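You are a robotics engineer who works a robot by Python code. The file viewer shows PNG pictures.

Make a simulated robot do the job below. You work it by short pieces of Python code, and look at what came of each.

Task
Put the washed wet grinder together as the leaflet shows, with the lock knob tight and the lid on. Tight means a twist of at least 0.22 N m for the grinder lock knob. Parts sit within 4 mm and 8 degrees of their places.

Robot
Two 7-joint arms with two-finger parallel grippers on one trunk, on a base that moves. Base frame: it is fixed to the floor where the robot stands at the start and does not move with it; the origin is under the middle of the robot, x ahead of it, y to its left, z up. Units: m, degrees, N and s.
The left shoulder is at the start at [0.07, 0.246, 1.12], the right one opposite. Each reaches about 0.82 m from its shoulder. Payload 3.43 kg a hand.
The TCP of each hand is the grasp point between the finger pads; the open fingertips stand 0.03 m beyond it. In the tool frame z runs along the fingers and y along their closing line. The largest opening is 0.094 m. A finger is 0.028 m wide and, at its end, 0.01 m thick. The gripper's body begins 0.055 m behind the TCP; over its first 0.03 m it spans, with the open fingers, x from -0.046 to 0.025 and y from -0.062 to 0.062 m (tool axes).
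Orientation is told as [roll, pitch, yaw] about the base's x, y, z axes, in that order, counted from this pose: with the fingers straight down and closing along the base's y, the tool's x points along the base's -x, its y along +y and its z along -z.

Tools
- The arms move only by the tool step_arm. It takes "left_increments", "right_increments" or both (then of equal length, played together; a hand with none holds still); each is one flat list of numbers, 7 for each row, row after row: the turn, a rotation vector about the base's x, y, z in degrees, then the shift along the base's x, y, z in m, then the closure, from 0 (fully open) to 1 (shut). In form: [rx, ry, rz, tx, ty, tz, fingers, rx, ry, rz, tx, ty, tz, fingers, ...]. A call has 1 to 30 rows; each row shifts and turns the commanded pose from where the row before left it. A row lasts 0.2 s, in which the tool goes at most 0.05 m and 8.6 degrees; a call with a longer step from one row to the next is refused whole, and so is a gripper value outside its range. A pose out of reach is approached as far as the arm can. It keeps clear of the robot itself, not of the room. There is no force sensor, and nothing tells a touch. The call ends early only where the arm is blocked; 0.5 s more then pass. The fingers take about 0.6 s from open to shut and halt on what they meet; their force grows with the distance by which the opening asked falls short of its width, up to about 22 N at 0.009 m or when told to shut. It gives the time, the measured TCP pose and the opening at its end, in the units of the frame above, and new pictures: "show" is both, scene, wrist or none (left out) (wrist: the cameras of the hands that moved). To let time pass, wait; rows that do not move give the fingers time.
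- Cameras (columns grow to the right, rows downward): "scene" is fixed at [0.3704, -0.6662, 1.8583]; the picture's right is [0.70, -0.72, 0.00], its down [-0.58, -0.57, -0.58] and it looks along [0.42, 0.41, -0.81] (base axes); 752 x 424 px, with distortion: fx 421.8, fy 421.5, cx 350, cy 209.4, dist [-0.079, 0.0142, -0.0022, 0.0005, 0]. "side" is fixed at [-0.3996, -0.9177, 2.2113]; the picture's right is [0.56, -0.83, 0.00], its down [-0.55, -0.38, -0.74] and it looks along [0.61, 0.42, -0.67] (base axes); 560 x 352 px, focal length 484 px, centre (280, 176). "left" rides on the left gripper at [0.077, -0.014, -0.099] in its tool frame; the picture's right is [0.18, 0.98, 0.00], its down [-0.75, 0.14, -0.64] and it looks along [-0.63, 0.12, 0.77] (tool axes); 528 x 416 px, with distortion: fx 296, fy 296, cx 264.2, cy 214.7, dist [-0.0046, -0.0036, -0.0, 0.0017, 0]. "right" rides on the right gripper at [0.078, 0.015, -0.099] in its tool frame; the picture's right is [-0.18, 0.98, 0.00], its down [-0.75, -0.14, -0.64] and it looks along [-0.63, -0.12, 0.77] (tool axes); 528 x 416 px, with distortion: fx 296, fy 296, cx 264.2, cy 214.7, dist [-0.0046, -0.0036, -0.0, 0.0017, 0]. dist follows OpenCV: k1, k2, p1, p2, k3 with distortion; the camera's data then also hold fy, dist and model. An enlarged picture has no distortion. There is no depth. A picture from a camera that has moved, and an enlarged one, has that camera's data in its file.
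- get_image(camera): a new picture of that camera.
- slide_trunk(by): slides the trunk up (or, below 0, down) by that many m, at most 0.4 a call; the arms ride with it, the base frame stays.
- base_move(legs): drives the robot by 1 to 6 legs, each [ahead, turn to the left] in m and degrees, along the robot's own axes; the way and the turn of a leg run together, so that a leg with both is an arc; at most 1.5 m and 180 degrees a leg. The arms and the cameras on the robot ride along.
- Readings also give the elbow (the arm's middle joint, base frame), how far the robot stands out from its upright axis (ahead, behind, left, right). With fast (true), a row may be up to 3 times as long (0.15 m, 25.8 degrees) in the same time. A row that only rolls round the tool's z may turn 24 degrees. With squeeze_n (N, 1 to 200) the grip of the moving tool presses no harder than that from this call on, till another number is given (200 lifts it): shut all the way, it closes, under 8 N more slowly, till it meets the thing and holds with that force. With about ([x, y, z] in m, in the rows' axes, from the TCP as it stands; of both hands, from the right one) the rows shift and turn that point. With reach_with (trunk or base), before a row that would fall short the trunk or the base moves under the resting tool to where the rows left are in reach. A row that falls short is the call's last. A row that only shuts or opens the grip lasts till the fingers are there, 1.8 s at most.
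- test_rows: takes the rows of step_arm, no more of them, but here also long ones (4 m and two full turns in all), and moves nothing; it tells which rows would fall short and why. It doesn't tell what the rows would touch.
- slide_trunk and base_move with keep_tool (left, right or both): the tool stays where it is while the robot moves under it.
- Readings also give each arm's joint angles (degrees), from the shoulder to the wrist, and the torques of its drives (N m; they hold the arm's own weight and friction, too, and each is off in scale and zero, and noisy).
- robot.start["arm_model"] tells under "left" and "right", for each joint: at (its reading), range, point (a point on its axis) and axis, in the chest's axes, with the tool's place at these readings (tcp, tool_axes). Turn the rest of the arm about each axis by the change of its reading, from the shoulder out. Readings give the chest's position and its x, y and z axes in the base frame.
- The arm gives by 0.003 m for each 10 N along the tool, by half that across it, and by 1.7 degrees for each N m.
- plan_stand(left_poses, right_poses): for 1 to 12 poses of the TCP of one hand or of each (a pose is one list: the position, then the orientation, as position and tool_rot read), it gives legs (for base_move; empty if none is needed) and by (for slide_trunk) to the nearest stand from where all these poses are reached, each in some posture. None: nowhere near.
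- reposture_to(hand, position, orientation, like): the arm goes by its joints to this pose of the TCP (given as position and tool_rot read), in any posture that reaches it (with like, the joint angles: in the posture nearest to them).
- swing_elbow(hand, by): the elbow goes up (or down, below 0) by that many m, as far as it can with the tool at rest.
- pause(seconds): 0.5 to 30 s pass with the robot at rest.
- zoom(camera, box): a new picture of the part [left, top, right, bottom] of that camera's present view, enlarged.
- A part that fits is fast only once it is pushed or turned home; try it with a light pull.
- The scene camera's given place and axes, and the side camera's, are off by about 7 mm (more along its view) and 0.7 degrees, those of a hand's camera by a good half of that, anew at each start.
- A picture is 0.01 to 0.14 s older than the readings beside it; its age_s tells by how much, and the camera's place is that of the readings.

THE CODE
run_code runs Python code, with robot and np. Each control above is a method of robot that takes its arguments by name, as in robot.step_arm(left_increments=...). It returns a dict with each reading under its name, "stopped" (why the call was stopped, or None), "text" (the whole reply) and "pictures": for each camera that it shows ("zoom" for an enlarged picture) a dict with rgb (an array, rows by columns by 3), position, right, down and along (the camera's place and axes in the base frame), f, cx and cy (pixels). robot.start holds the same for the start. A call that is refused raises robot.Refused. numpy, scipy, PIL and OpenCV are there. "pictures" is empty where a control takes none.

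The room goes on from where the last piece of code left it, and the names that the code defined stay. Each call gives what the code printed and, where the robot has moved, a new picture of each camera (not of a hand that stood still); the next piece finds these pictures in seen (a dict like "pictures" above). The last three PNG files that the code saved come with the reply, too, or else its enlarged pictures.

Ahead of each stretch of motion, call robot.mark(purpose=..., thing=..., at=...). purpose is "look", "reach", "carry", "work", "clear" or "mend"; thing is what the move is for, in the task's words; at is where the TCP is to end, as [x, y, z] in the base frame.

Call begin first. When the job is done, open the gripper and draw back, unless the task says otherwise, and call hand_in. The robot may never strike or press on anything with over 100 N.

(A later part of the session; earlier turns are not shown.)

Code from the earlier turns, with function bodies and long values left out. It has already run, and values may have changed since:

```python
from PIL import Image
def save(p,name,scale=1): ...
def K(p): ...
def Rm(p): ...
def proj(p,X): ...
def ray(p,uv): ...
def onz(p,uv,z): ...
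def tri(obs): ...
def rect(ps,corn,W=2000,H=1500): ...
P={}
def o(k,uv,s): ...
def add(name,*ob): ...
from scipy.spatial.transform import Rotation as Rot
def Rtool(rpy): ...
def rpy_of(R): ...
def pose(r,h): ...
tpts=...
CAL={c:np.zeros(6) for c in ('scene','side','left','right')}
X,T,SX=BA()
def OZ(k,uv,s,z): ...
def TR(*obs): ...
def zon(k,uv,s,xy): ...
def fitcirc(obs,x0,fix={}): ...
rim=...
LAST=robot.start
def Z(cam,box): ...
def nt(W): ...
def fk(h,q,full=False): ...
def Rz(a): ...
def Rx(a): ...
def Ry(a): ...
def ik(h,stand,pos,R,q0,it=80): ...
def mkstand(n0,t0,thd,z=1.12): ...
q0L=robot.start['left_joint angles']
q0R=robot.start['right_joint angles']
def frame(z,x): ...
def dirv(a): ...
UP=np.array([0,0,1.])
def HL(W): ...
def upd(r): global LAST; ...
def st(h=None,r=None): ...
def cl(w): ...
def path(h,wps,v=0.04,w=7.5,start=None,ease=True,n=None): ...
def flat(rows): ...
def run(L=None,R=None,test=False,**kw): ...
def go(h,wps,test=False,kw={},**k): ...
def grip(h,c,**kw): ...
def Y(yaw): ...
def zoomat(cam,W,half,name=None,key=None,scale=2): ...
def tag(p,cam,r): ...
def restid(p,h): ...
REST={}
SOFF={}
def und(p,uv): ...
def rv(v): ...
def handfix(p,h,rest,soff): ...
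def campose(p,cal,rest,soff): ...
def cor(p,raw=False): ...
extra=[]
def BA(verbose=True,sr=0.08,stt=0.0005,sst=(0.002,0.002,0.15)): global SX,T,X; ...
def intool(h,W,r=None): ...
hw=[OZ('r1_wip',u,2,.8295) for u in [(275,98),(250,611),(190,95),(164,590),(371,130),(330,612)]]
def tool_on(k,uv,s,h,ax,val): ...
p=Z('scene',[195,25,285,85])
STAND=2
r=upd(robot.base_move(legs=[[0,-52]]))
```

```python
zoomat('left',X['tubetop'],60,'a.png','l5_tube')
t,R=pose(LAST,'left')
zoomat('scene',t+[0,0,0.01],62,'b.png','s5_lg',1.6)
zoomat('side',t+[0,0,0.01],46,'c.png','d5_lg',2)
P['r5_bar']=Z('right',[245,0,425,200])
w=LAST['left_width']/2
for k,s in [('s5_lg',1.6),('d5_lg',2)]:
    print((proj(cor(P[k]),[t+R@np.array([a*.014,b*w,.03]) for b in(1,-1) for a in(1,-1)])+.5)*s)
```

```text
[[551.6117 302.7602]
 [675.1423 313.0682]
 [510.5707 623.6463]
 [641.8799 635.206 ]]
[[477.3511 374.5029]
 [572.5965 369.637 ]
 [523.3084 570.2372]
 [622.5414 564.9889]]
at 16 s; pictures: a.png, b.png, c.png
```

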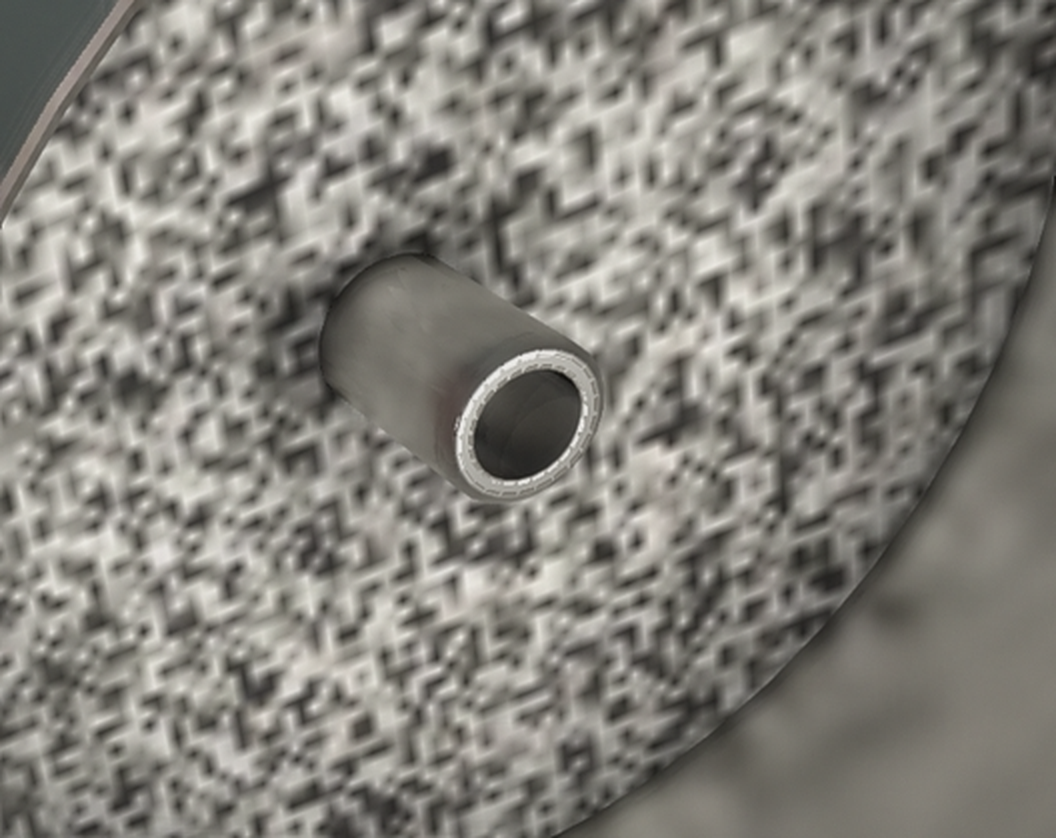

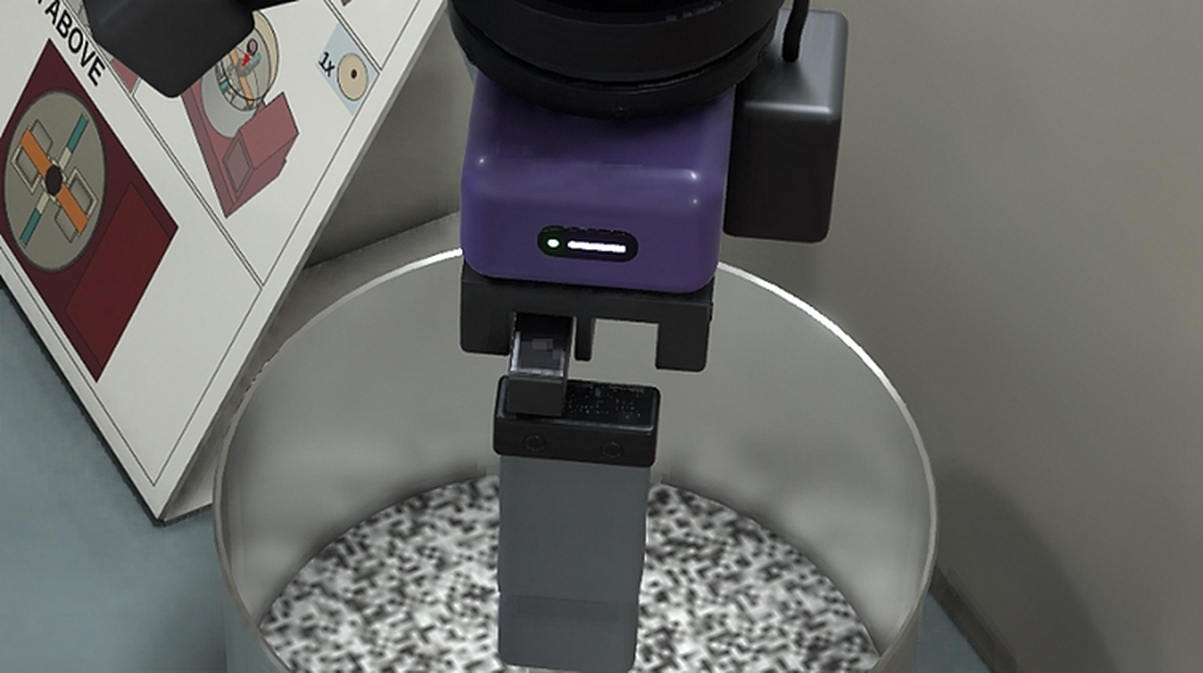

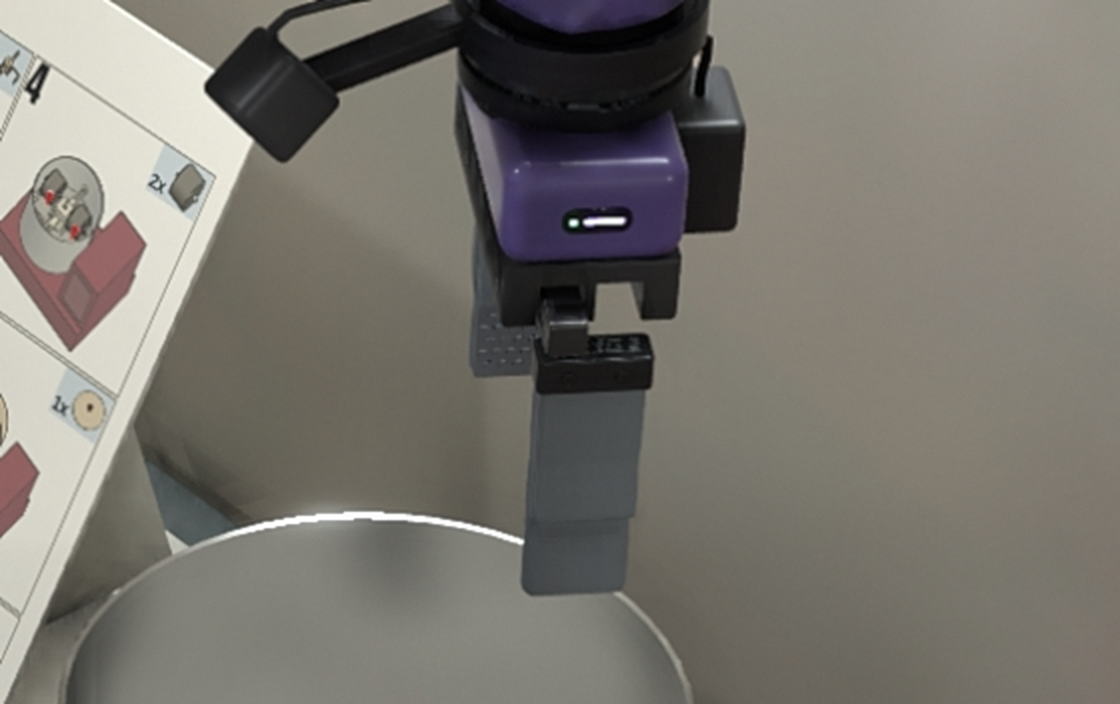

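```python
add('shafttop',o('l5_shaft',(459,526),2));add('tubetop',o('l5_tube',(528,424),2))
tpts['LLED']=('left',[.006,-.054,-.08],.02,[o('s_lg',(591,199),1.6),o('d_knob',(354,59),2),o('s5_lg',(553,243),1.6),o('d5_lg',(573,223),2)])
tpts['RLED']=('right',[.006,-.054,-.08],.02,[o('s_rg',(474,310),1.6)])
tpts['LPn'][3].append(o('d5_lg',(474,376),2))
extra.append(lambda X,T:(T['LLED']-T['RLED'])/0.0002)
add('shaftfoot',o('s_base',(601,382),1.6),o('d_shaft',(543,422),2),o('l5_shaft',(590,241),2))
add('shaftsh',o('s_base',(624,220),1.6),o('d_shaft',(564,222),2),o('l5_shaft',(509,419),2))
extra.append(lambda X,T:np.r_[X['shaftfoot'][:2]-X['shafttop'][:2],X['shaftsh'][:2]-X['shafttop'][:2]]/0.0002)
BA()
for n in ['hA','tabL','shafttop','shaftsh','shaftfoot','tubetop']: print(n,X[n],SX[n]*1000)
print(T['LLED'])
save(P['r5_bar'],'a.png',2)
u,v=proj(cor(P['l5_shaft']),X['shaftsh'])[0]
p=zoomat('left',X['shaftsh']+[0,0,.02],25,'b.png','l5_tang')
for z in (1.0,1.004): print([OZ('l5_shaft',u,2,z) for u in [(484,446),(514,474),(503,423),(533,450)]])
print(OZ('l5_shaft',(520,385),2,.984),OZ('l5_shaft',(547,411),2,.984))
```

```text
res frN left 0 [ 0.1435 -0.9476]
  res w2a side 0 [-1.0328  0.7599]
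  res w2c side 0 [ 1.1704 -0.4293]
cost 62.4 431
scene [-0.62 -0.19  0.32] [ -2.6  -4.6 -19.2] sd [0.08 0.1  0.1 ] [1.8 1.5 1.6]
side [-0.16  0.04 -0.55] [-2.3 -1.3  6.6] sd [0.08 0.11 0.09] [3.3 2.6 2.5]
left [-0.33  0.05 -0.2 ] [-1.5 -3.6 -2.9] sd [0.1  0.12 0.09] [0.6 0.5 0.8]
right [-0.03 -0.26 -0.17] [1.5 4.8 3. ] sd [0.12 0.11 0.09] [0.6 0.6 0.8]
left [0.5483 0.2405 1.2329] [-0.03  0.01 -0.05] [-0.   0.   0.2]
right [ 0.6381 -0.2227  1.1667] [-0.01  0.02 -0.02] [-0.2 -0.1 -0.1]
right [ 0.6084 -0.0203  0.902 ] [ 0.01 -0.01  0.01] [0.5 0.  0.1]
right [ 0.3624 -0.2209  1.1662] [0.02 0.01 0.01] [ 0.  -0.1  0.1]
left [0.8233 0.24   1.234 ] [0.   0.05 0.  ] [-0.2  0.  -0.1]
left [ 0.8086 -0.28    1.2316] [-0.03 -0.05  0.03] [-0.   0.1 -0.2]
{0: array([-0.0003, -0.0006, -0.0012]), 1: array([ 0.0005, -0.0008,  0.0003])}
hA [ 0.7198 -0.0411  0.8815] [0.9643 0.8605 0.9302]
tabL [0.7497 0.5591 0.8175] [1.8913 1.9727 1.3468]
shafttop [ 0.7928 -0.3746  1.0273] [0.795  0.7269 1.017 ]
shaftsh [ 0.7927 -0.3746  0.986 ] [0.7983 0.7287 1.0787]
shaftfoot [ 0.7927 -0.3747  0.8984] [0.8201 0.7495 1.2529]
tubetop [ 0.959  -0.142   0.9019] [1.4565 1.2062 2.0813]
[ 0.0069 -0.0508 -0.0888]
[array([ 0.791 , -0.3747,  1.    ]), array([ 0.797 , -0.3747,  1.    ]), array([ 0.7906, -0.3697,  1.    ]), array([ 0.7964, -0.3695,  1.    ])]
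[array([ 0.7905, -0.3729,  1.004 ]), array([ 0.7963, -0.3729,  1.004 ]), array([ 0.79 , -0.368,  1.004]), array([ 0.7958, -0.3678,  1.004 ])]
[ 0.7906 -0.37    0.984 ] [ 0.7962 -0.37    0.984 ]
at 16 s; pictures: a.png, b.png
```

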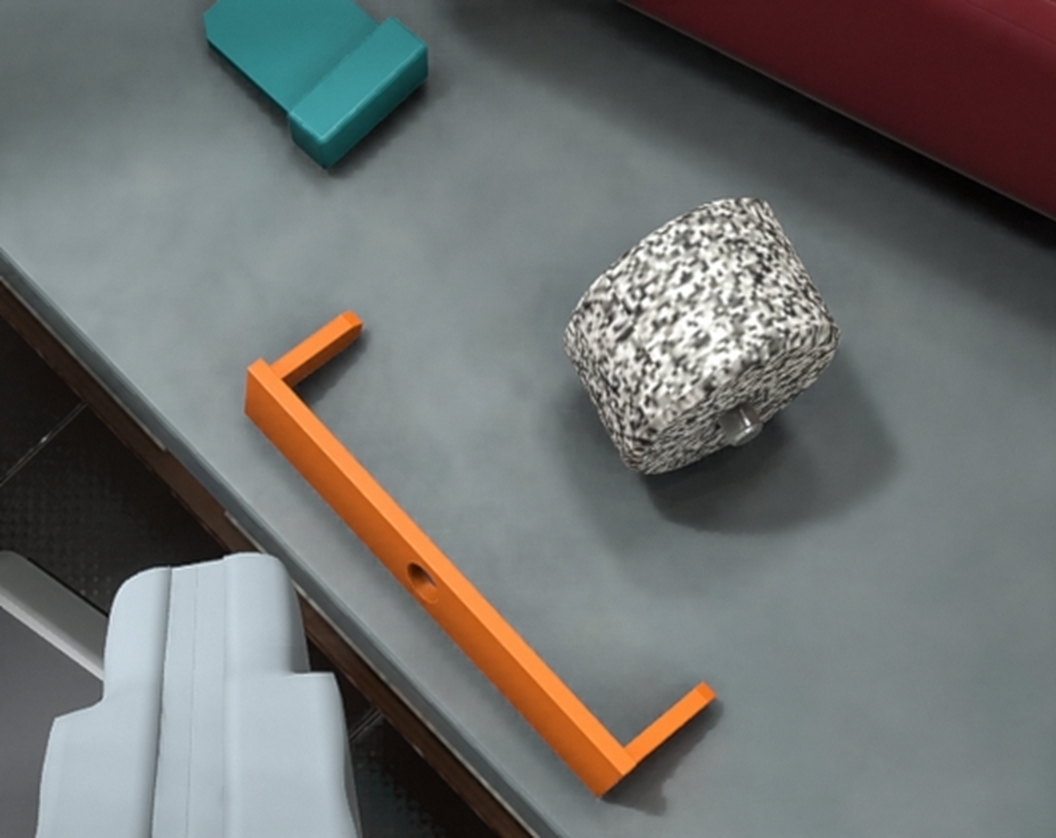

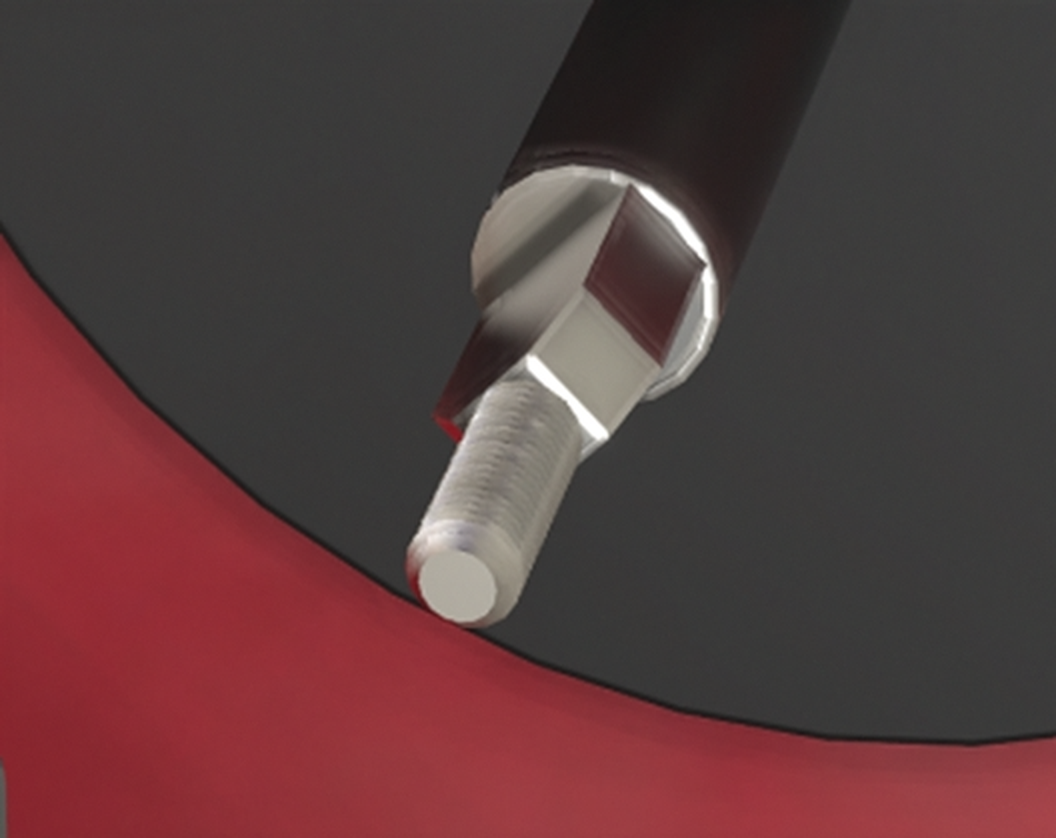

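```python
for z in (.985,.998,1.004): print(z,[OZ('l5_tang',u,2,z)[:2] for u in [(630,186),(704,264),(583,288),(661,368),(528,358),(607,437),(435,420)]])
D=X['tubetop'].copy()
wps=[([D[0],D[1],1.04],Y(-45),cl(0.05)),([D[0],D[1],0.955],None,None)]
go('left',wps,test=True)
go('left',wps)
zoomat('left',D,110,'a.png','l6_tube')
```

```text
0.985 [array([ 0.7906, -0.3694]), array([ 0.7964, -0.3697]), array([ 0.7928, -0.376 ]), array([ 0.7988, -0.3762]), array([ 0.7934, -0.3815]), array([ 0.7995, -0.3817]), array([ 0.7922, -0.3884])]
0.998 [array([ 0.7889, -0.364 ]), array([ 0.7944, -0.3642]), array([ 0.7909, -0.3703]), array([ 0.7967, -0.3705]), array([ 0.7915, -0.3756]), array([ 0.7974, -0.3758]), array([ 0.7904, -0.3823])]
1.004 [array([ 0.7881, -0.3615]), array([ 0.7935, -0.3617]), array([ 0.7901, -0.3677]), array([ 0.7958, -0.3679]), array([ 0.7906, -0.3729]), array([ 0.7964, -0.3731]), array([ 0.7896, -0.3795])]
11 rows: every row is in reach
left [ 0.9559 -0.1408  0.9569] [0.3, 0.0, -45.1] w 0.0502 q [143.9, 39.9, 6.0, 84.2, -20.5, -73.3, 27.9] tq [14.37, -8.02, 4.62, -5.49, 0.05, 0.05, 0.03] el [0.7541, 0.0911, 1.2837]
at 19 s; pictures: scene, left, side, a.png
```

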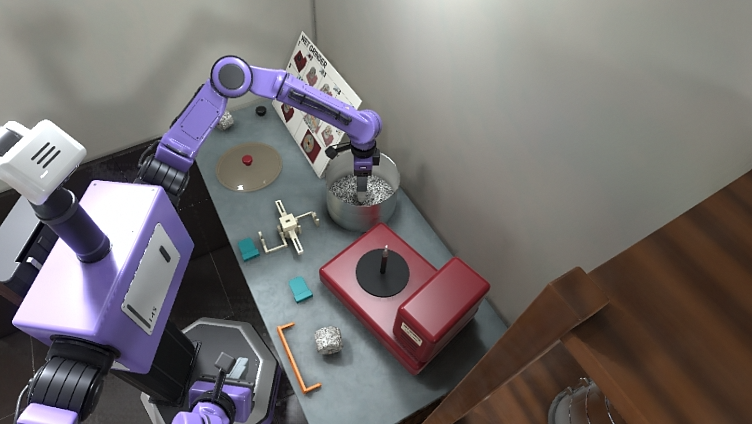

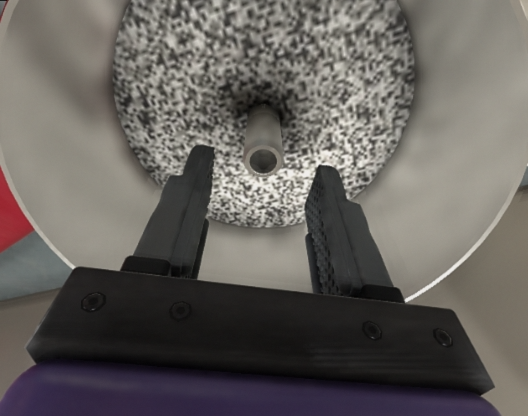

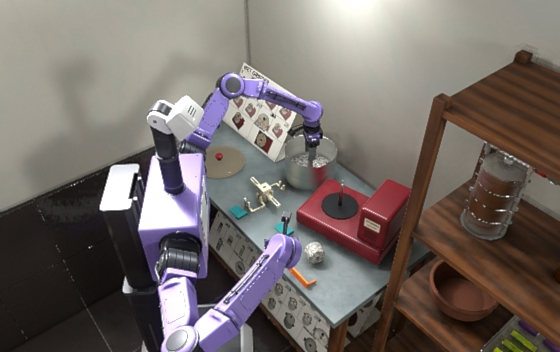

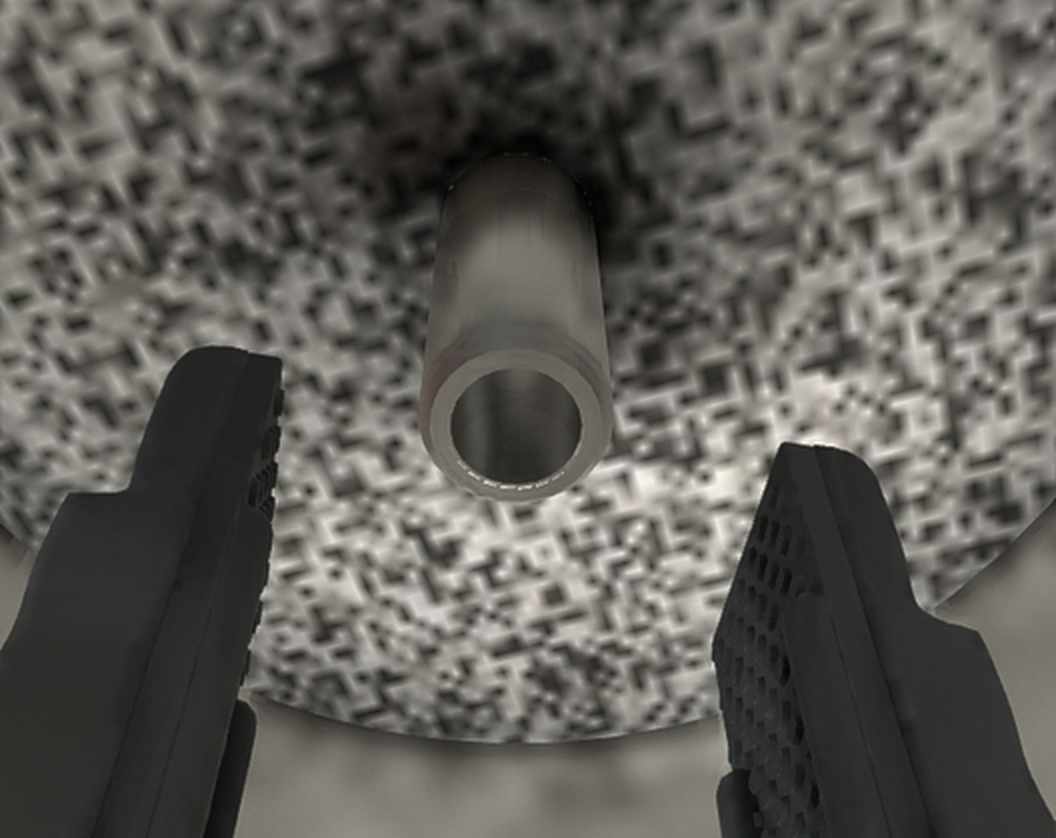

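```python
r=robot.get_image(camera='left');print(r.keys(),r['text'])
print(LAST['text'])
def camtool(p,h):
    t,R=p['poses'][h];return R.T@(p['position']-t), R.T@np.array(p['along'])
for k in ['l_holder','l1_leaf','l5_tube','l6_tube']: print(k,camtool(P[k],'left'))
add('tubetop',o('l6_tube',(516,425),2))
BA(False)
print(X['tubetop'],intool('left',X['tubetop']),X['shafttop'])
print(tool_on('l6_tube',(516,425),2,'left',2,(LAST['left_position'][2]-X['tubetop'][2])*1000))
print([np.linalg.norm(OZ('l6_tube',a,2,X['tubetop'][2])-OZ('l6_tube',b,2,X['tubetop'][2])) for a,b in [((451,425),(581,425)),((420,415),(612,420))]])
def fkw(h,r=None):
    r=r or LAST;p,R=fk(h,r[h+'_joint angles']);A=np.array(r['chest axes']).T;return A@p+np.array(r['chest position']),A@R
print(fkw('left')[0],rpy_of(fkw('left')[1]))
```

```text
dict_keys(['stopped', 'text', 'taken', 'pictures']) taken
clock: 18.9
left_position: [0.9559, -0.1408, 0.9569]
left_tool_rot: [0.3, 0.0, -45.1]
left_width: 0.0502
left_joint angles: [143.9, 39.9, 6.0, 84.2, -20.5, -73.3, 27.9]
left_joint torques: [14.37, -8.02, 4.62, -5.49, 0.05, 0.05, 0.03]
left_elbow: [0.7541, 0.0911, 1.2837]
right_position: [0.3696, -0.3886, 1.0998]
right_tool_rot: [0.2, 45.0, -141.7]
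right_width: 0.0
right_joint angles: [156.8, 80.2, 43.3, 130.6, -16.9, -77.5, 155.2]
right_joint torques: [7.18, -6.73, 6.81, -2.81, 0.6, 0.61, -0.02]
right_elbow: [-0.0624, -0.4211, 1.1753]
left joints allow a turn about the tool's z of: [220.0, -190.0]
trunk travel left (down, up): [-0.7, 0.14]
robot x, y, heading: [0.2771, -0.0041, -51.6]
stands out: [0.586, 0.272, 0.508, 0.6]
chest position: [0.2771, -0.0005, 1.1193]
chest axes: [[0.6221, -0.783, -0.0001], [0.783, 0.6221, 0.0003], [-0.0002, -0.0003, 1.0]]
l_holder (array([ 0.0775, -0.0123, -0.0984]), array([-0.6317,  0.1195,  0.7659]))
l1_leaf (array([ 0.0763, -0.013 , -0.0993]), array([-0.632 ,  0.1189,  0.7658]))
l5_tube (array([ 0.0789, -0.0143, -0.0993]), array([-0.6323,  0.119 ,  0.7655]))
l6_tube (array([ 0.0769, -0.0129, -0.0993]), array([-0.631 ,  0.1157,  0.7671]))
  res frN left 0 [ 0.1169 -0.9428]
  res w2a side 0 [-1.0417  0.7669]
  res w2c side 0 [ 1.1573 -0.426 ]
[ 0.958  -0.143   0.9036] [-3.0629 -0.3736 53.2961] [ 0.7925 -0.3748  1.0276]
[-3.1277 -0.5441 53.2974]
[np.float64(0.015778315092599512), np.float64(0.023224842868866773)]
[ 0.9562 -0.1407  0.9571] [  0.1897   0.0224 -45.0932]
at 19 s; pictures: none, as the robot has not moved
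```

```python
for k,p in P.items():
    if p['cam'] in('left','right'):
        t,R=p['poses'][p['cam']];print(k,(R.T@(p['position']-t)*1000).round(1),R.T@np.array(p['along']),R.T@np.array(p['right']))
for c in seen: print(c,seen[c]['position'],seen[c]['age_s'])
print(P['l6_tube']['position'],r['pictures']['left']['position'])
```

```text
l_holder [ 77.5 -12.3 -98.4] [-0.6317  0.1195  0.7659] [ 0.1845  0.9828 -0.0012]
l_wip [ 77.5 -12.3 -98.4] [-0.6317  0.1195  0.7659] [ 0.1845  0.9828 -0.0012]
l_stone [ 77.5 -12.3 -98.4] [-0.6317  0.1195  0.7659] [ 0.1845  0.9828 -0.0012]
r_bar [ 78.5  13.1 -99.9] [-0.6317 -0.1167  0.7664] [-0.183   0.9831 -0.0012]
r_wip [ 78.5  13.1 -99.9] [-0.6317 -0.1167  0.7664] [-0.183   0.9831 -0.0012]
r_stone [ 78.5  13.1 -99.9] [-0.6317 -0.1167  0.7664] [-0.183   0.9831 -0.0012]
l_lid [ 77.5 -12.3 -98.4] [-0.6317  0.1195  0.7659] [ 0.1845  0.9828 -0.0012]
r_hold [ 78.5  13.1 -99.9] [-0.6317 -0.1167  0.7664] [-0.183   0.9831 -0.0012]
r_corn [ 78.5  13.1 -99.9] [-0.6317 -0.1167  0.7664] [-0.183   0.9831 -0.0012]
right0 [ 78.5  13.1 -99.9] [-0.6317 -0.1167  0.7664] [-0.183   0.9831 -0.0012]
left0 [ 77.5 -12.3 -98.4] [-0.6317  0.1195  0.7659] [ 0.1845  0.9828 -0.0012]
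r_under [ 78.5  13.1 -99.9] [-0.6317 -0.1167  0.7664] [-0.183   0.9831 -0.0012]
l1_leaf [ 76.3 -13.  -99.3] [-0.632   0.1189  0.7658] [ 0.1837  0.9829 -0.0011]
l1_stone [ 76.3 -13.  -99.3] [-0.632   0.1189  0.7658] [ 0.1837  0.9829 -0.0011]
r1_hold [ 78.9  13.8 -99.8] [-0.6309 -0.1146  0.7673] [-0.1819  0.9833 -0.0028]
r1_wip [ 78.9  13.8 -99.8] [-0.6309 -0.1146  0.7673] [-0.1819  0.9833 -0.0028]
l1_lid [ 76.3 -13.  -99.3] [-0.632   0.1189  0.7658] [ 0.1837  0.9829 -0.0011]
r1_st [ 78.9  13.8 -99.8] [-0.6309 -0.1146  0.7673] [-0.1819  0.9833 -0.0028]
r2_w1 [ 77.1  14.7 -99.4] [-0.6291 -0.1169  0.7685] [-0.1845  0.9828 -0.0017]
r2_h [ 77.1  14.7 -99.4] [-0.6291 -0.1169  0.7685] [-0.1845  0.9828 -0.0017]
r3_w1 [ 76.5  14.7 -99.6] [-0.63   -0.1201  0.7673] [-0.1858  0.9826  0.0013]
r4_w1 [  77.1   16.  -100.1] [-0.6315 -0.1186  0.7662] [-0.1826  0.9832  0.0018]
l5_shaft [ 78.9 -14.3 -99.3] [-0.6323  0.119   0.7655] [ 0.1836  0.9829 -0.0013]
l5_tube [ 78.9 -14.3 -99.3] [-0.6323  0.119   0.7655] [ 0.1836  0.9829 -0.0013]
r5_bar [ 79.3  13.5 -99.3] [-0.631  -0.1191  0.7666] [-0.1843  0.9829  0.001 ]
l5_tang [ 78.9 -14.3 -99.3] [-0.6323  0.119   0.7655] [ 0.1836  0.9829 -0.0013]
l6_tube [ 76.9 -12.9 -99.3] [-0.631   0.1157  0.7671] [0.1821 0.9833 0.0016]
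scene [ 0.3704 -0.6662  1.8583] 0.041
right [ 0.3666 -0.408   1.226 ] 0.043
left [ 0.8921 -0.0958  1.0561] 0.037
side [-0.3996 -0.9177  2.2113] 0.022
[ 0.8921 -0.0958  1.0561] [ 0.8921 -0.0958  1.0561]
at 19 s; pictures: none, as the robot has not moved
```

```python
MOUNT={}
for h,nomp in (('left',[.0772,-.0137,-.0991]),('right',[.0778,.0146,-.0994])):
    Rs={}
    for k,p in P.items():
        if p['cam']==h: t,R=p['poses'][h];Rs[tuple(t)]=Rm(p)@R
    MOUNT[h]=(np.array(nomp),Rot.from_matrix(list(Rs.values())).mean().as_matrix())
def fuse(h,tp,p):
    t,R=tp;m,Rc=MOUNT[h];u,_,vt=np.linalg.svd(Rm(p));R2=(u@vt).T@Rc
    Rf=Rot.from_matrix([R,R2]).mean().as_matrix();t2=np.array(p['position'])-Rf@m
    return (t+t2)/2,Rf
def fixpic(p):
    h=p['cam']
    if h in MOUNT and not p.get('fixed'):
        t,R=fuse(h,p['poses'][h],p);p['poses']=dict(p['poses']);p['poses'][h]=(t,R);m,Rc=MOUNT[h]
        p['position']=t+R@m;p['right'],p['down'],p['along']=Rc@R.T;p.pop('_R',None);p['fixed']=True
    return p
link={}
for k,p in P.items():
    if p['cam'] in MOUNT and not p.get('fixed'):
        h=p['cam'];key=(h,tuple(p['poses'][h][0]));fixpic(p);link[key]=p['poses'][h]
for k,p in P.items():
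    if 'poses' in p: p['poses']={h:link.get((h,tuple(v[0])),v) for h,v in p['poses'].items()}
def fpose(h):
    p=robot.get_image(camera=h)['pictures'][h];return fuse(h,pose(LAST,h),p)
def tag(p,cam,r):
    p['cam']=cam;p['stand']=STAND
    p['poses']={h:pose(LAST,h) for h in('left','right')};fixpic(p)
    for h in MOUNT:
        if h!=cam: p['poses'][h]=fpose(h)
    return p
def intool(h,W): t,R=fpose(h);return R.T@(np.array(W)-t)*1000
REST.clear()
BA(sr=0.06,stt=0.0005,sst=(0.001,0.001,0.1))
for n in ['hA','tabL','shafttop','shaftsh','shaftfoot','tubetop']: print(n,X[n],SX[n]*1000)
print(fpose('left')[0],intool('left',X['tubetop']))
```

```text
res w2a side 0 [-1.0448  0.7229]
cost 58.2 439
scene [-0.6  -0.18  0.39] [ -2.4  -5.5 -19. ] sd [0.07 0.08 0.08] [1.6 1.4 1.4]
side [-0.17  0.03 -0.46] [-2.7 -1.2  6.6] sd [0.07 0.09 0.07] [2.8 2.3 2.3]
left [-0.3   0.11 -0.12] [ 0.1 -4.  -2.7] sd [0.08 0.09 0.07] [0.5 0.5 0.8]
right [ 0.01 -0.4  -0.15] [0.1 4.6 2.9] sd [0.11 0.1  0.09] [0.5 0.6 0.7]
left [0.5482 0.2412 1.2326] [ 0.01  0.   -0.02] [-0.1 -0.  -0. ]
right [ 0.6376 -0.223   1.1669] [ 0.01  0.01 -0.  ] [-0.1  0.1 -0.1]
right [ 0.6084 -0.02    0.902 ] [0.   0.   0.01] [ 0.1  0.  -0. ]
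right [ 0.3621 -0.2216  1.1665] [ 0.    0.   -0.01] [ 0.  -0.1  0.1]
left [0.8238 0.2404 1.2341] [-0.02 -0.01  0.01] [ 0.  -0.2  0. ]
left [ 0.8079 -0.2795  1.2317] [0.   0.   0.01] [-0.1  0.1  0. ]
left [ 0.9562 -0.1407  0.957 ] [ 0. -0.  0.] [0.1 0.1 0. ]
{0: array([-0.0002, -0.0006, -0.0005]), 1: array([ 0.0002, -0.0001,  0.0001])}
hA [ 0.72   -0.041   0.8816] [0.7264 0.679  0.881 ]
tabL [0.7492 0.559  0.8173] [1.4424 1.6941 1.2856]
shafttop [ 0.7937 -0.374   1.0271] [0.6695 0.6193 0.9201]
shaftsh [ 0.7937 -0.3741  0.9859] [0.6739 0.6226 0.9641]
shaftfoot [ 0.7936 -0.3742  0.8982] [0.684  0.6311 1.0991]
tubetop [ 0.9587 -0.142   0.9031] [0.8343 0.6176 1.2294]
[ 0.9562 -0.1407  0.957 ] [-2.7952  0.6122 53.8878]
at 19 s; pictures: none, as the robot has not moved
```

```python
def goF(h,wps,**k):
    return go(h,wps,start=fpose(h),**k)
D=X['tubetop'].copy()
goF('left',[([D[0],D[1],0.93],Y(-45),None),([D[0],D[1],0.8945],None,None)],v=0.025)
grip('left',1.0)
zoomat('left',D,110,'a.png','l7_tube')
tq0=np.array(LAST['left_joint torques'])
robot.mark(purpose='carry',thing='drum',at=[0.794,-0.374,0.975])
t,R=pose(LAST,'left')
go('left',[(t+[0,0,0.014],None,None)],n=3)
zoomat('left',D+[0,0,.014],110,'b.png','l8_tube')
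for k in('l7_tube','l8_tube'): print(P[k]['poses']['left'][0],P[k]['cx'],P[k]['cy'],P[k]['f'])
```

```text
left [ 0.9612 -0.1412  0.8928] [-0.4, 0.0, -44.7] w 0.0502 q [135.0, 40.3, 6.8, 82.6, -23.1, -64.5, 24.7] tq [14.95, -7.17, 4.41, -4.9, 0.09, 0.07, 0.04] el [0.7691, 0.0738, 1.2565]
left [ 0.9601 -0.1427  0.8926] [-0.1, 0.0, -44.7] w 0.0235 q [135.0, 39.9, 6.7, 82.8, -23.3, -64.3, 24.8] tq [14.77, -7.94, 3.4, -5.46, -0.47, 0.1, 0.21] el [0.7718, 0.0711, 1.2551]
left [ 0.9623 -0.1428  0.9024] [0.0, 0.0, -44.8] w 0.0233 q [136.8, 39.8, 6.2, 83.4, -22.9, -65.3, 25.0] tq [22.4, -9.99, 8.47, -8.85, 0.31, 0.08, 0.09] el [0.7685, 0.0761, 1.2617]
[ 0.96   -0.1425  0.8923] 269.9 168.8 709.3
[ 0.9623 -0.1422  0.9013] 279.5 154.3 709.3
at 22 s; pictures: scene, left, side, a.png, b.png
```

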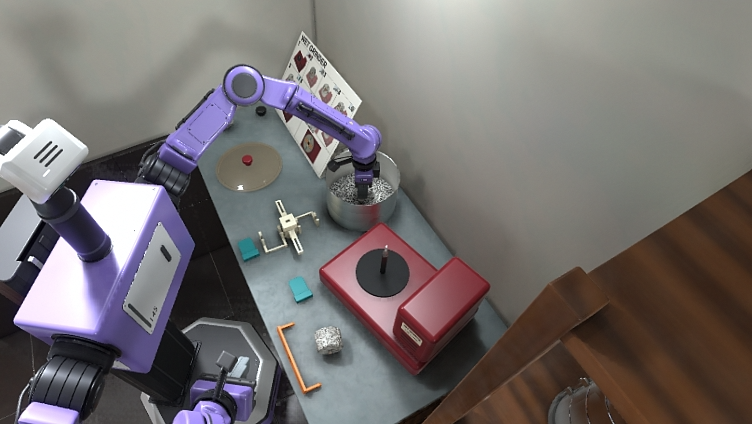

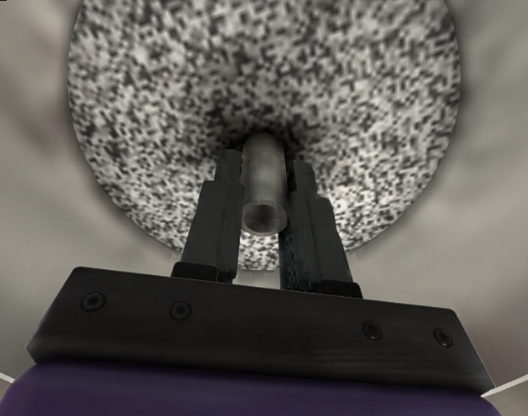

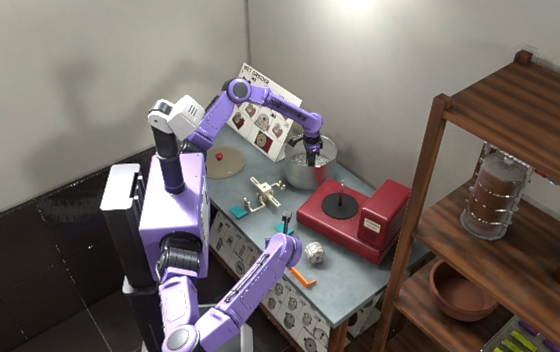

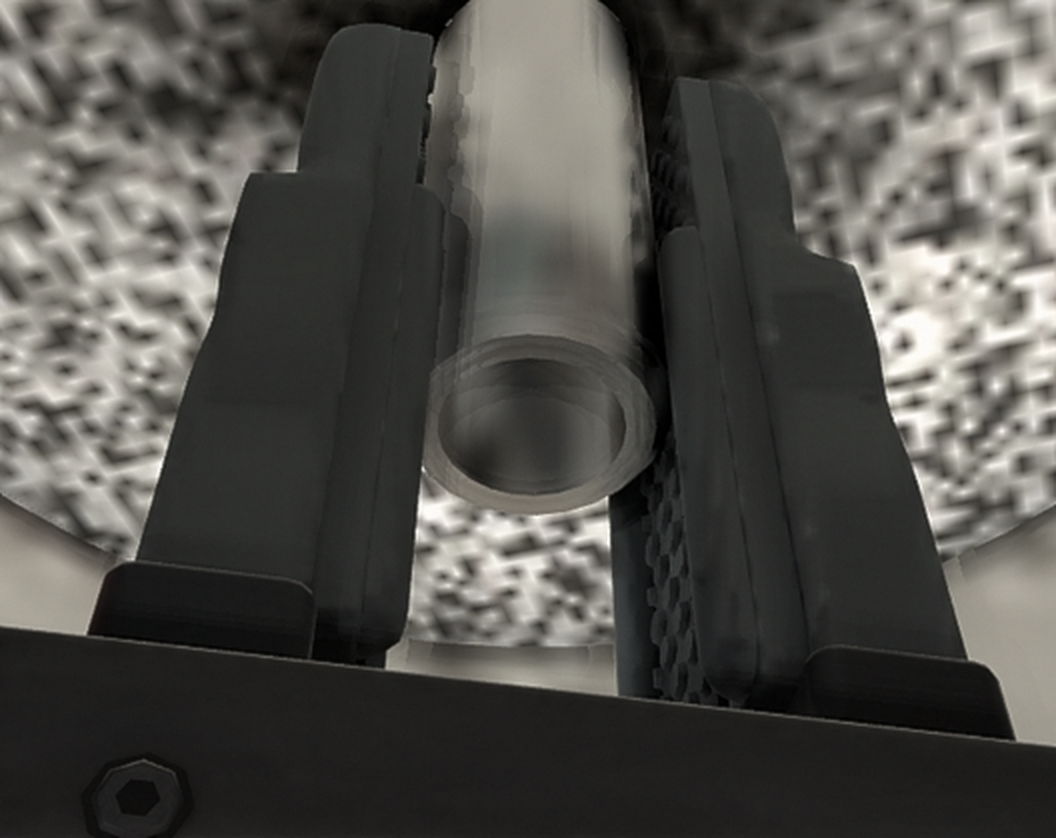

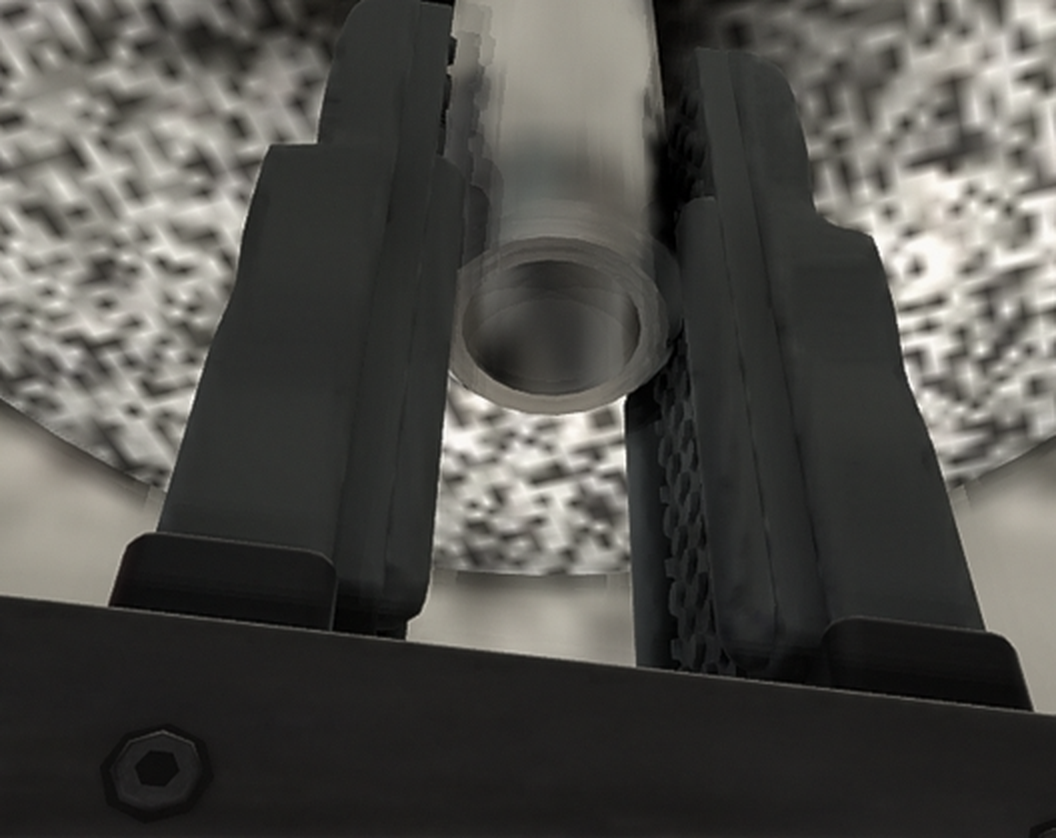

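```python
for k,uv in [('l7_tube',(532,426)),('l8_tube',(552,327))]:
    print(k,[tool_on(k,uv,2,'left',0,x) for x in (0,1,2,3)])
def jac(h,r=None):
    r=r or LAST;p,R,J=fk(h,r[h+'_joint angles'],True);A=np.array(r['chest axes']).T
    return np.array([np.r_[A@np.cross(a,p-pt),A@a] for pt,a in J])
Jm=jac('left');dt=np.array(LAST['left_joint torques'])-tq0
print(Jm[:,2],dt,np.linalg.lstsq(Jm[:,:3],dt,rcond=None)[0],dt@Jm[:,2]/(Jm[:,2]@Jm[:,2]))
p=Z('scene',[285,143,445,238]);P['s_drum2']=p
a=P['s_drum']['rgb'].astype(float);b=p['rgb'].astype(float)
save(p,'a.png',1.6)
Image.fromarray(np.stack([a.mean(2),b.mean(2),b.mean(2)],2).astype(np.uint8)).resize((1504,842),Image.LANCZOS).save('b.png')
```

```text
l7_tube [array([  0.    ,  -0.1004, -10.1313]), array([  1.    ,  -0.2757, -11.2109]), array([  2.    ,  -0.4509, -12.2904]), array([  3.    ,  -0.6261, -13.37  ])]
l8_tube [array([ 0.    , -0.0662, -0.9038]), array([ 1.    , -0.2419, -2.096 ]), array([ 2.    , -0.4175, -3.2883]), array([ 3.    , -0.5931, -4.4805])]
[ 0.4648 -0.1455  0.1933 -0.2266 -0.      0.0001 -0.    ] [ 7.63 -2.05  5.07 -3.39  0.78 -0.02 -0.12] [-1.4581 -2.9712 15.8815] 17.16017749313671
at 22 s; pictures: a.png, b.png
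```

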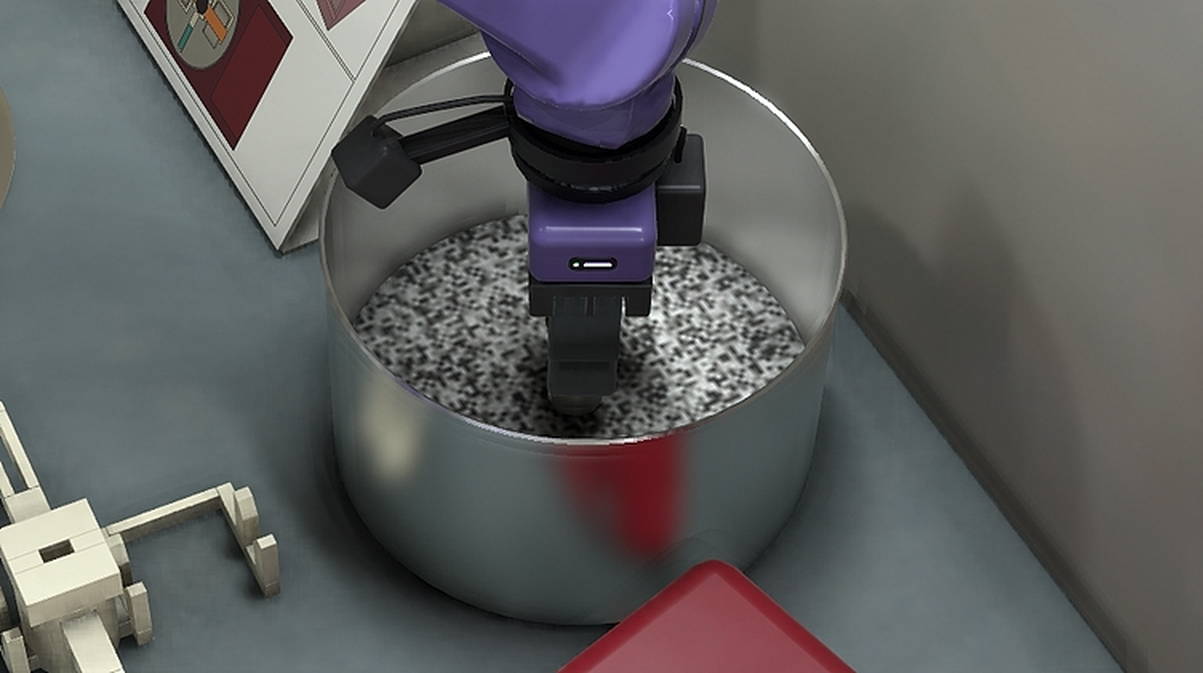

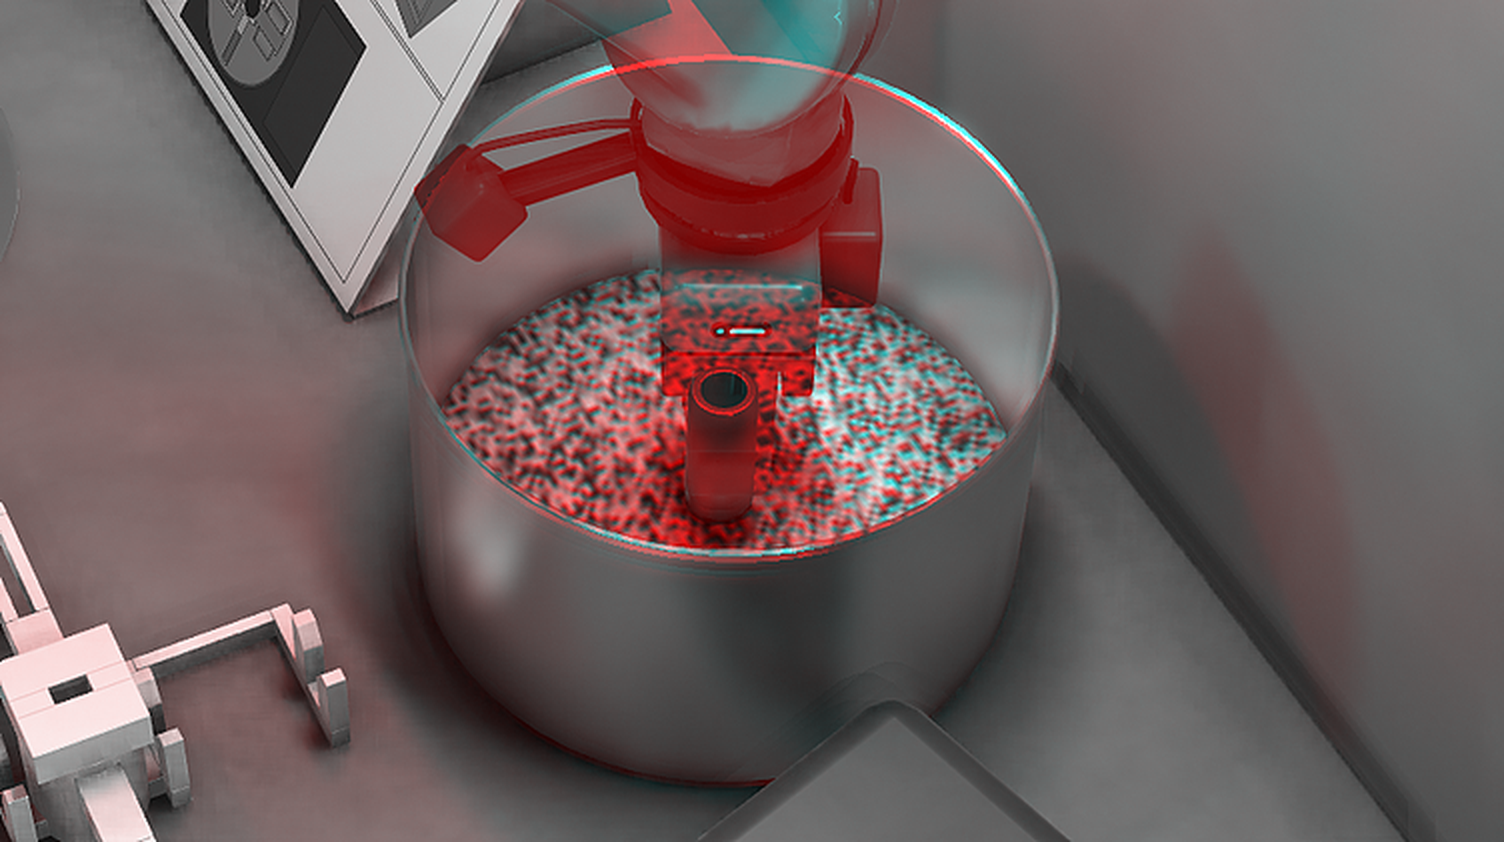

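```python
def rimpose(c,phi,side,tilt,rad=0.1055):
    f=dirv(phi-90);a=np.radians(tilt)
    z=np.sin(a)*f-np.cos(a)*UP;x=-np.cos(a)*f-np.sin(a)*UP
    return np.array(c)+side*rad*dirv(phi),frame(z,x)
SH=X['shafttop'].copy()
for hd,zt in [(-24,1.12),(-24,1.2),(-30,1.18)]:
    S=(np.array([0.277,0,zt]),hd);print(S)
    for nm,c,phi in [('pick',[.96,-.141,.94],67),('up',[.94,-.16,1.16],67),('over',[SH[0],SH[1],1.165],40),('place',[SH[0],SH[1],1.02],40)]:
        for h,sd,q0 in(('left',1,q0L),('right',-1,q0R)):
            p,R=rimpose(c,phi,sd,40);q,e,el=ik(h,S,p,R,q0);print(' ',nm,h,p,q.round(),round(e,4),el)
print('leaflet',X['leafBR'],X['leafTR'],nt(X['leafBR']),nt(X['leafTR']))
print('strut',nt(OZ('s_leaf2',(908,265),1.5,.82)),nt(OZ('s_leaf2',(885,195),1.5,.82)))
# splay of the fingers when they held the wiper / tube
for k,h,w in(('r3_w1','right',.0234),('l7_tube','left',.01175)):
    t,R=P[k]['poses'][h];Rr,O=campose(P[k],CAL,{},{});q=dict(P[k]);q['right'],q['down'],q['along']=Rr;q['position']=O
    print(k,(proj(q,[t+R@np.array([.0137,b*(w+.0003),.03]) for b in(1,-1)])+.5)*2)
rim2=[('s_drum2',[(319,245),(847,258),(580,444),(400,93),(780,106),(420,398),(760,391)],1.6)]
print(fitcirc(rim2,[.96,-.14,.952,.108],{2:.952}),fitcirc(rim,[.96,-.14,.952,.108]))
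```

```text
(array([0.277, 0.   , 1.12 ]), -24)
  pick left [ 1.0012 -0.0439  0.94  ] [134.   6.   5.  89. -47.  -9.  46.] 0.0 [0.6617 0.1306 1.298 ]
  pick right [ 0.9188 -0.2381  0.94  ] [102.  -2.  63.  60. -87. -64.  90.] 0.0 [ 0.5155 -0.3362  1.1685]
  up left [ 0.9812 -0.0629  1.16  ] [145.  28.  37.  82. -49. -57.  54.] 0.0 [0.6454 0.2348 1.3237]
  up right [ 0.8988 -0.2571  1.16  ] [122.   2.  70.  57. -62. -81.  78.] 0.0 [ 0.4782 -0.337   1.266 ]
  over left [ 0.8745 -0.3062  1.165 ] [128.   3.  59.  58. -42. -61.  40.] 0.0 [0.6535 0.0905 1.2883]
  over right [ 0.7128 -0.4419  1.165 ] [ 136.   42.   65.  100.  -64. -101.  110.] 0.0 [ 0.3275 -0.4812  1.279 ]
  place left [ 0.8745 -0.3062  1.02  ] [123.   2.  47.  71. -56. -39.  46.] 0.0 [0.6689 0.0831 1.261 ]
  place right [ 0.7128 -0.4419  1.02  ] [128.  43.  54. 110. -84. -86. 119.] 0.0 [ 0.3431 -0.4943  1.2471]
(array([0.277, 0.   , 1.2  ]), -24)
  pick left [ 1.0012 -0.0439  0.94  ] [123.  -2.  -3.  85. -37.   3.  38.] 0.0 [0.6752 0.0847 1.3317]
  pick right [ 0.9188 -0.2381  0.94  ] [ 93.  -4.  61.  55. -96. -59.  92.] 0.0 [ 0.5222 -0.3272  1.201 ]
  up left [ 0.9812 -0.0629  1.16  ] [146.  20.  23.  89. -51. -38.  53.] 0.0 [0.6402 0.2066 1.412 ]
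  up right [ 0.8988 -0.2571  1.16  ] [117.   4.  66.  65. -71. -73.  84.] 0.0 [ 0.484  -0.3544  1.3238]
  over left [ 0.8745 -0.3062  1.165 ] [126.   4.  52.  67. -49. -49.  43.] 0.0 [0.6634 0.0924 1.3562]
  over right [ 0.7128 -0.4419  1.165 ] [132.  43.  59. 107. -75. -93. 115.] 0.0 [ 0.3321 -0.4916  1.34  ]
  place left [ 0.8745 -0.3062  1.02  ] [117.  -2.  40.  71. -64. -29.  51.] 0.0 [0.6734 0.0629 1.3132]
  place right [ 0.7128 -0.4419  1.02  ] [121.  40.  49. 110. -95. -79. 125.] 0.0 [ 0.3656 -0.495   1.3035]
(array([0.277, 0.   , 1.18 ]), -30)
  pick left [ 1.0012 -0.0439  0.94  ] [129.   2.  -8.  94. -39.   6.  39.] 0.0 [0.6795 0.0713 1.3393]
  pick right [ 0.9188 -0.2381  0.94  ] [ 89. -14.  68.  43. -95. -61.  82.] 0.0 [ 0.5    -0.3022  1.1658]
  up left [ 0.9812 -0.0629  1.16  ] [154.  27.  18.  94. -53. -41.  55.] 0.0 [0.6453 0.2162 1.4018]
  up right [ 0.8988 -0.2571  1.16  ] [114.  -6.  72.  52. -69. -76.  77.] 0.0 [ 0.4722 -0.3269  1.29  ]
  over left [ 0.8745 -0.3062  1.165 ] [133.  11.  47.  75. -48. -48.  45.] 0.0 [0.6723 0.0953 1.3617]
  over right [ 0.7128 -0.4419  1.165 ] [131.  33.  61.  99. -71. -89. 110.] 0.0 [ 0.3215 -0.467   1.3392]
  place left [ 0.8745 -0.3062  1.02  ] [127.   1.  30.  81. -59. -23.  51.] 0.0 [0.6693 0.0479 1.3354]
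  place right [ 0.7128 -0.4419  1.02  ] [122.  30.  50. 104. -90. -74. 121.] 0.0 [ 0.3542 -0.4716  1.3037]
leaflet [0.9361 0.0247 0.8239] [ 1.0802 -0.0196  1.0808] [0.886  0.3033 0.8239] [1.0367 0.3041 1.0808]
strut [1.0672 0.3879 0.82  ] [1.0777 0.4263 0.82  ]
r3_w1 [[764.1922 248.1604]
 [288.4514 332.3713]]
l7_tube [[675.0249  76.0427]
 [440.9394  37.4835]]
(array([ 0.9613, -0.1402,  0.952 ,  0.1084]), np.float64(0.0011676801892166883)) (array([ 0.9593, -0.1421,  0.9523,  0.1082]), np.float64(0.0017665752149539499))
at 22 s; pictures: none, as the robot has not moved
```

```python
Dc=np.array([0.961,-0.1405,0.94])
pL,RL=rimpose(Dc,75,1,30)
robot.mark(purpose='mend',thing='drum',at=list(map(float,pL)))
t,R=pose(LAST,'left')
run(L=[[0,0,0,0,0,-0.005,1.0],[0,0,0,0,0,0,cl(0.033)]]);st('left')
t,R=pose(LAST,'left')
pre=pL+np.array([0,0,0.062])-0.022*dirv(-15)
wps=[(t+[0,0,0.06],None,None),([0.965,-0.11,1.0],Rot.from_rotvec(0.4*Rot.from_matrix(RL@R.T).as_rotvec()).as_matrix()@R,None),(pre,RL,cl(0.026))]
rr=go('left',wps,test=True)
if 'every row is in reach' in rr['text']:
    go('left',wps)
```

```text
left [ 0.9608 -0.1425  0.9032] [0.0, 0.1, -45.0] w 0.0324 q [136.3, 40.7, 7.4, 83.1, -23.9, -66.2, 25.8] tq [14.43, -8.15, 4.97, -5.17, 0.18, -0.03, 0.09] el [0.7685, 0.0786, 1.2603]
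9 rows: every row is in reach
left [ 0.9658 -0.0324  1.0012] [-0.1, -30.4, -14.7] w 0.0264 q [169.2, 17.5, -30.8, 117.5, -30.6, -18.6, 36.7] tq [8.48, -9.41, 1.14, -6.08, 0.09, 0.3, 0.15] el [0.638, 0.1046, 1.3813]
at 26 s; pictures: scene, left, side
```

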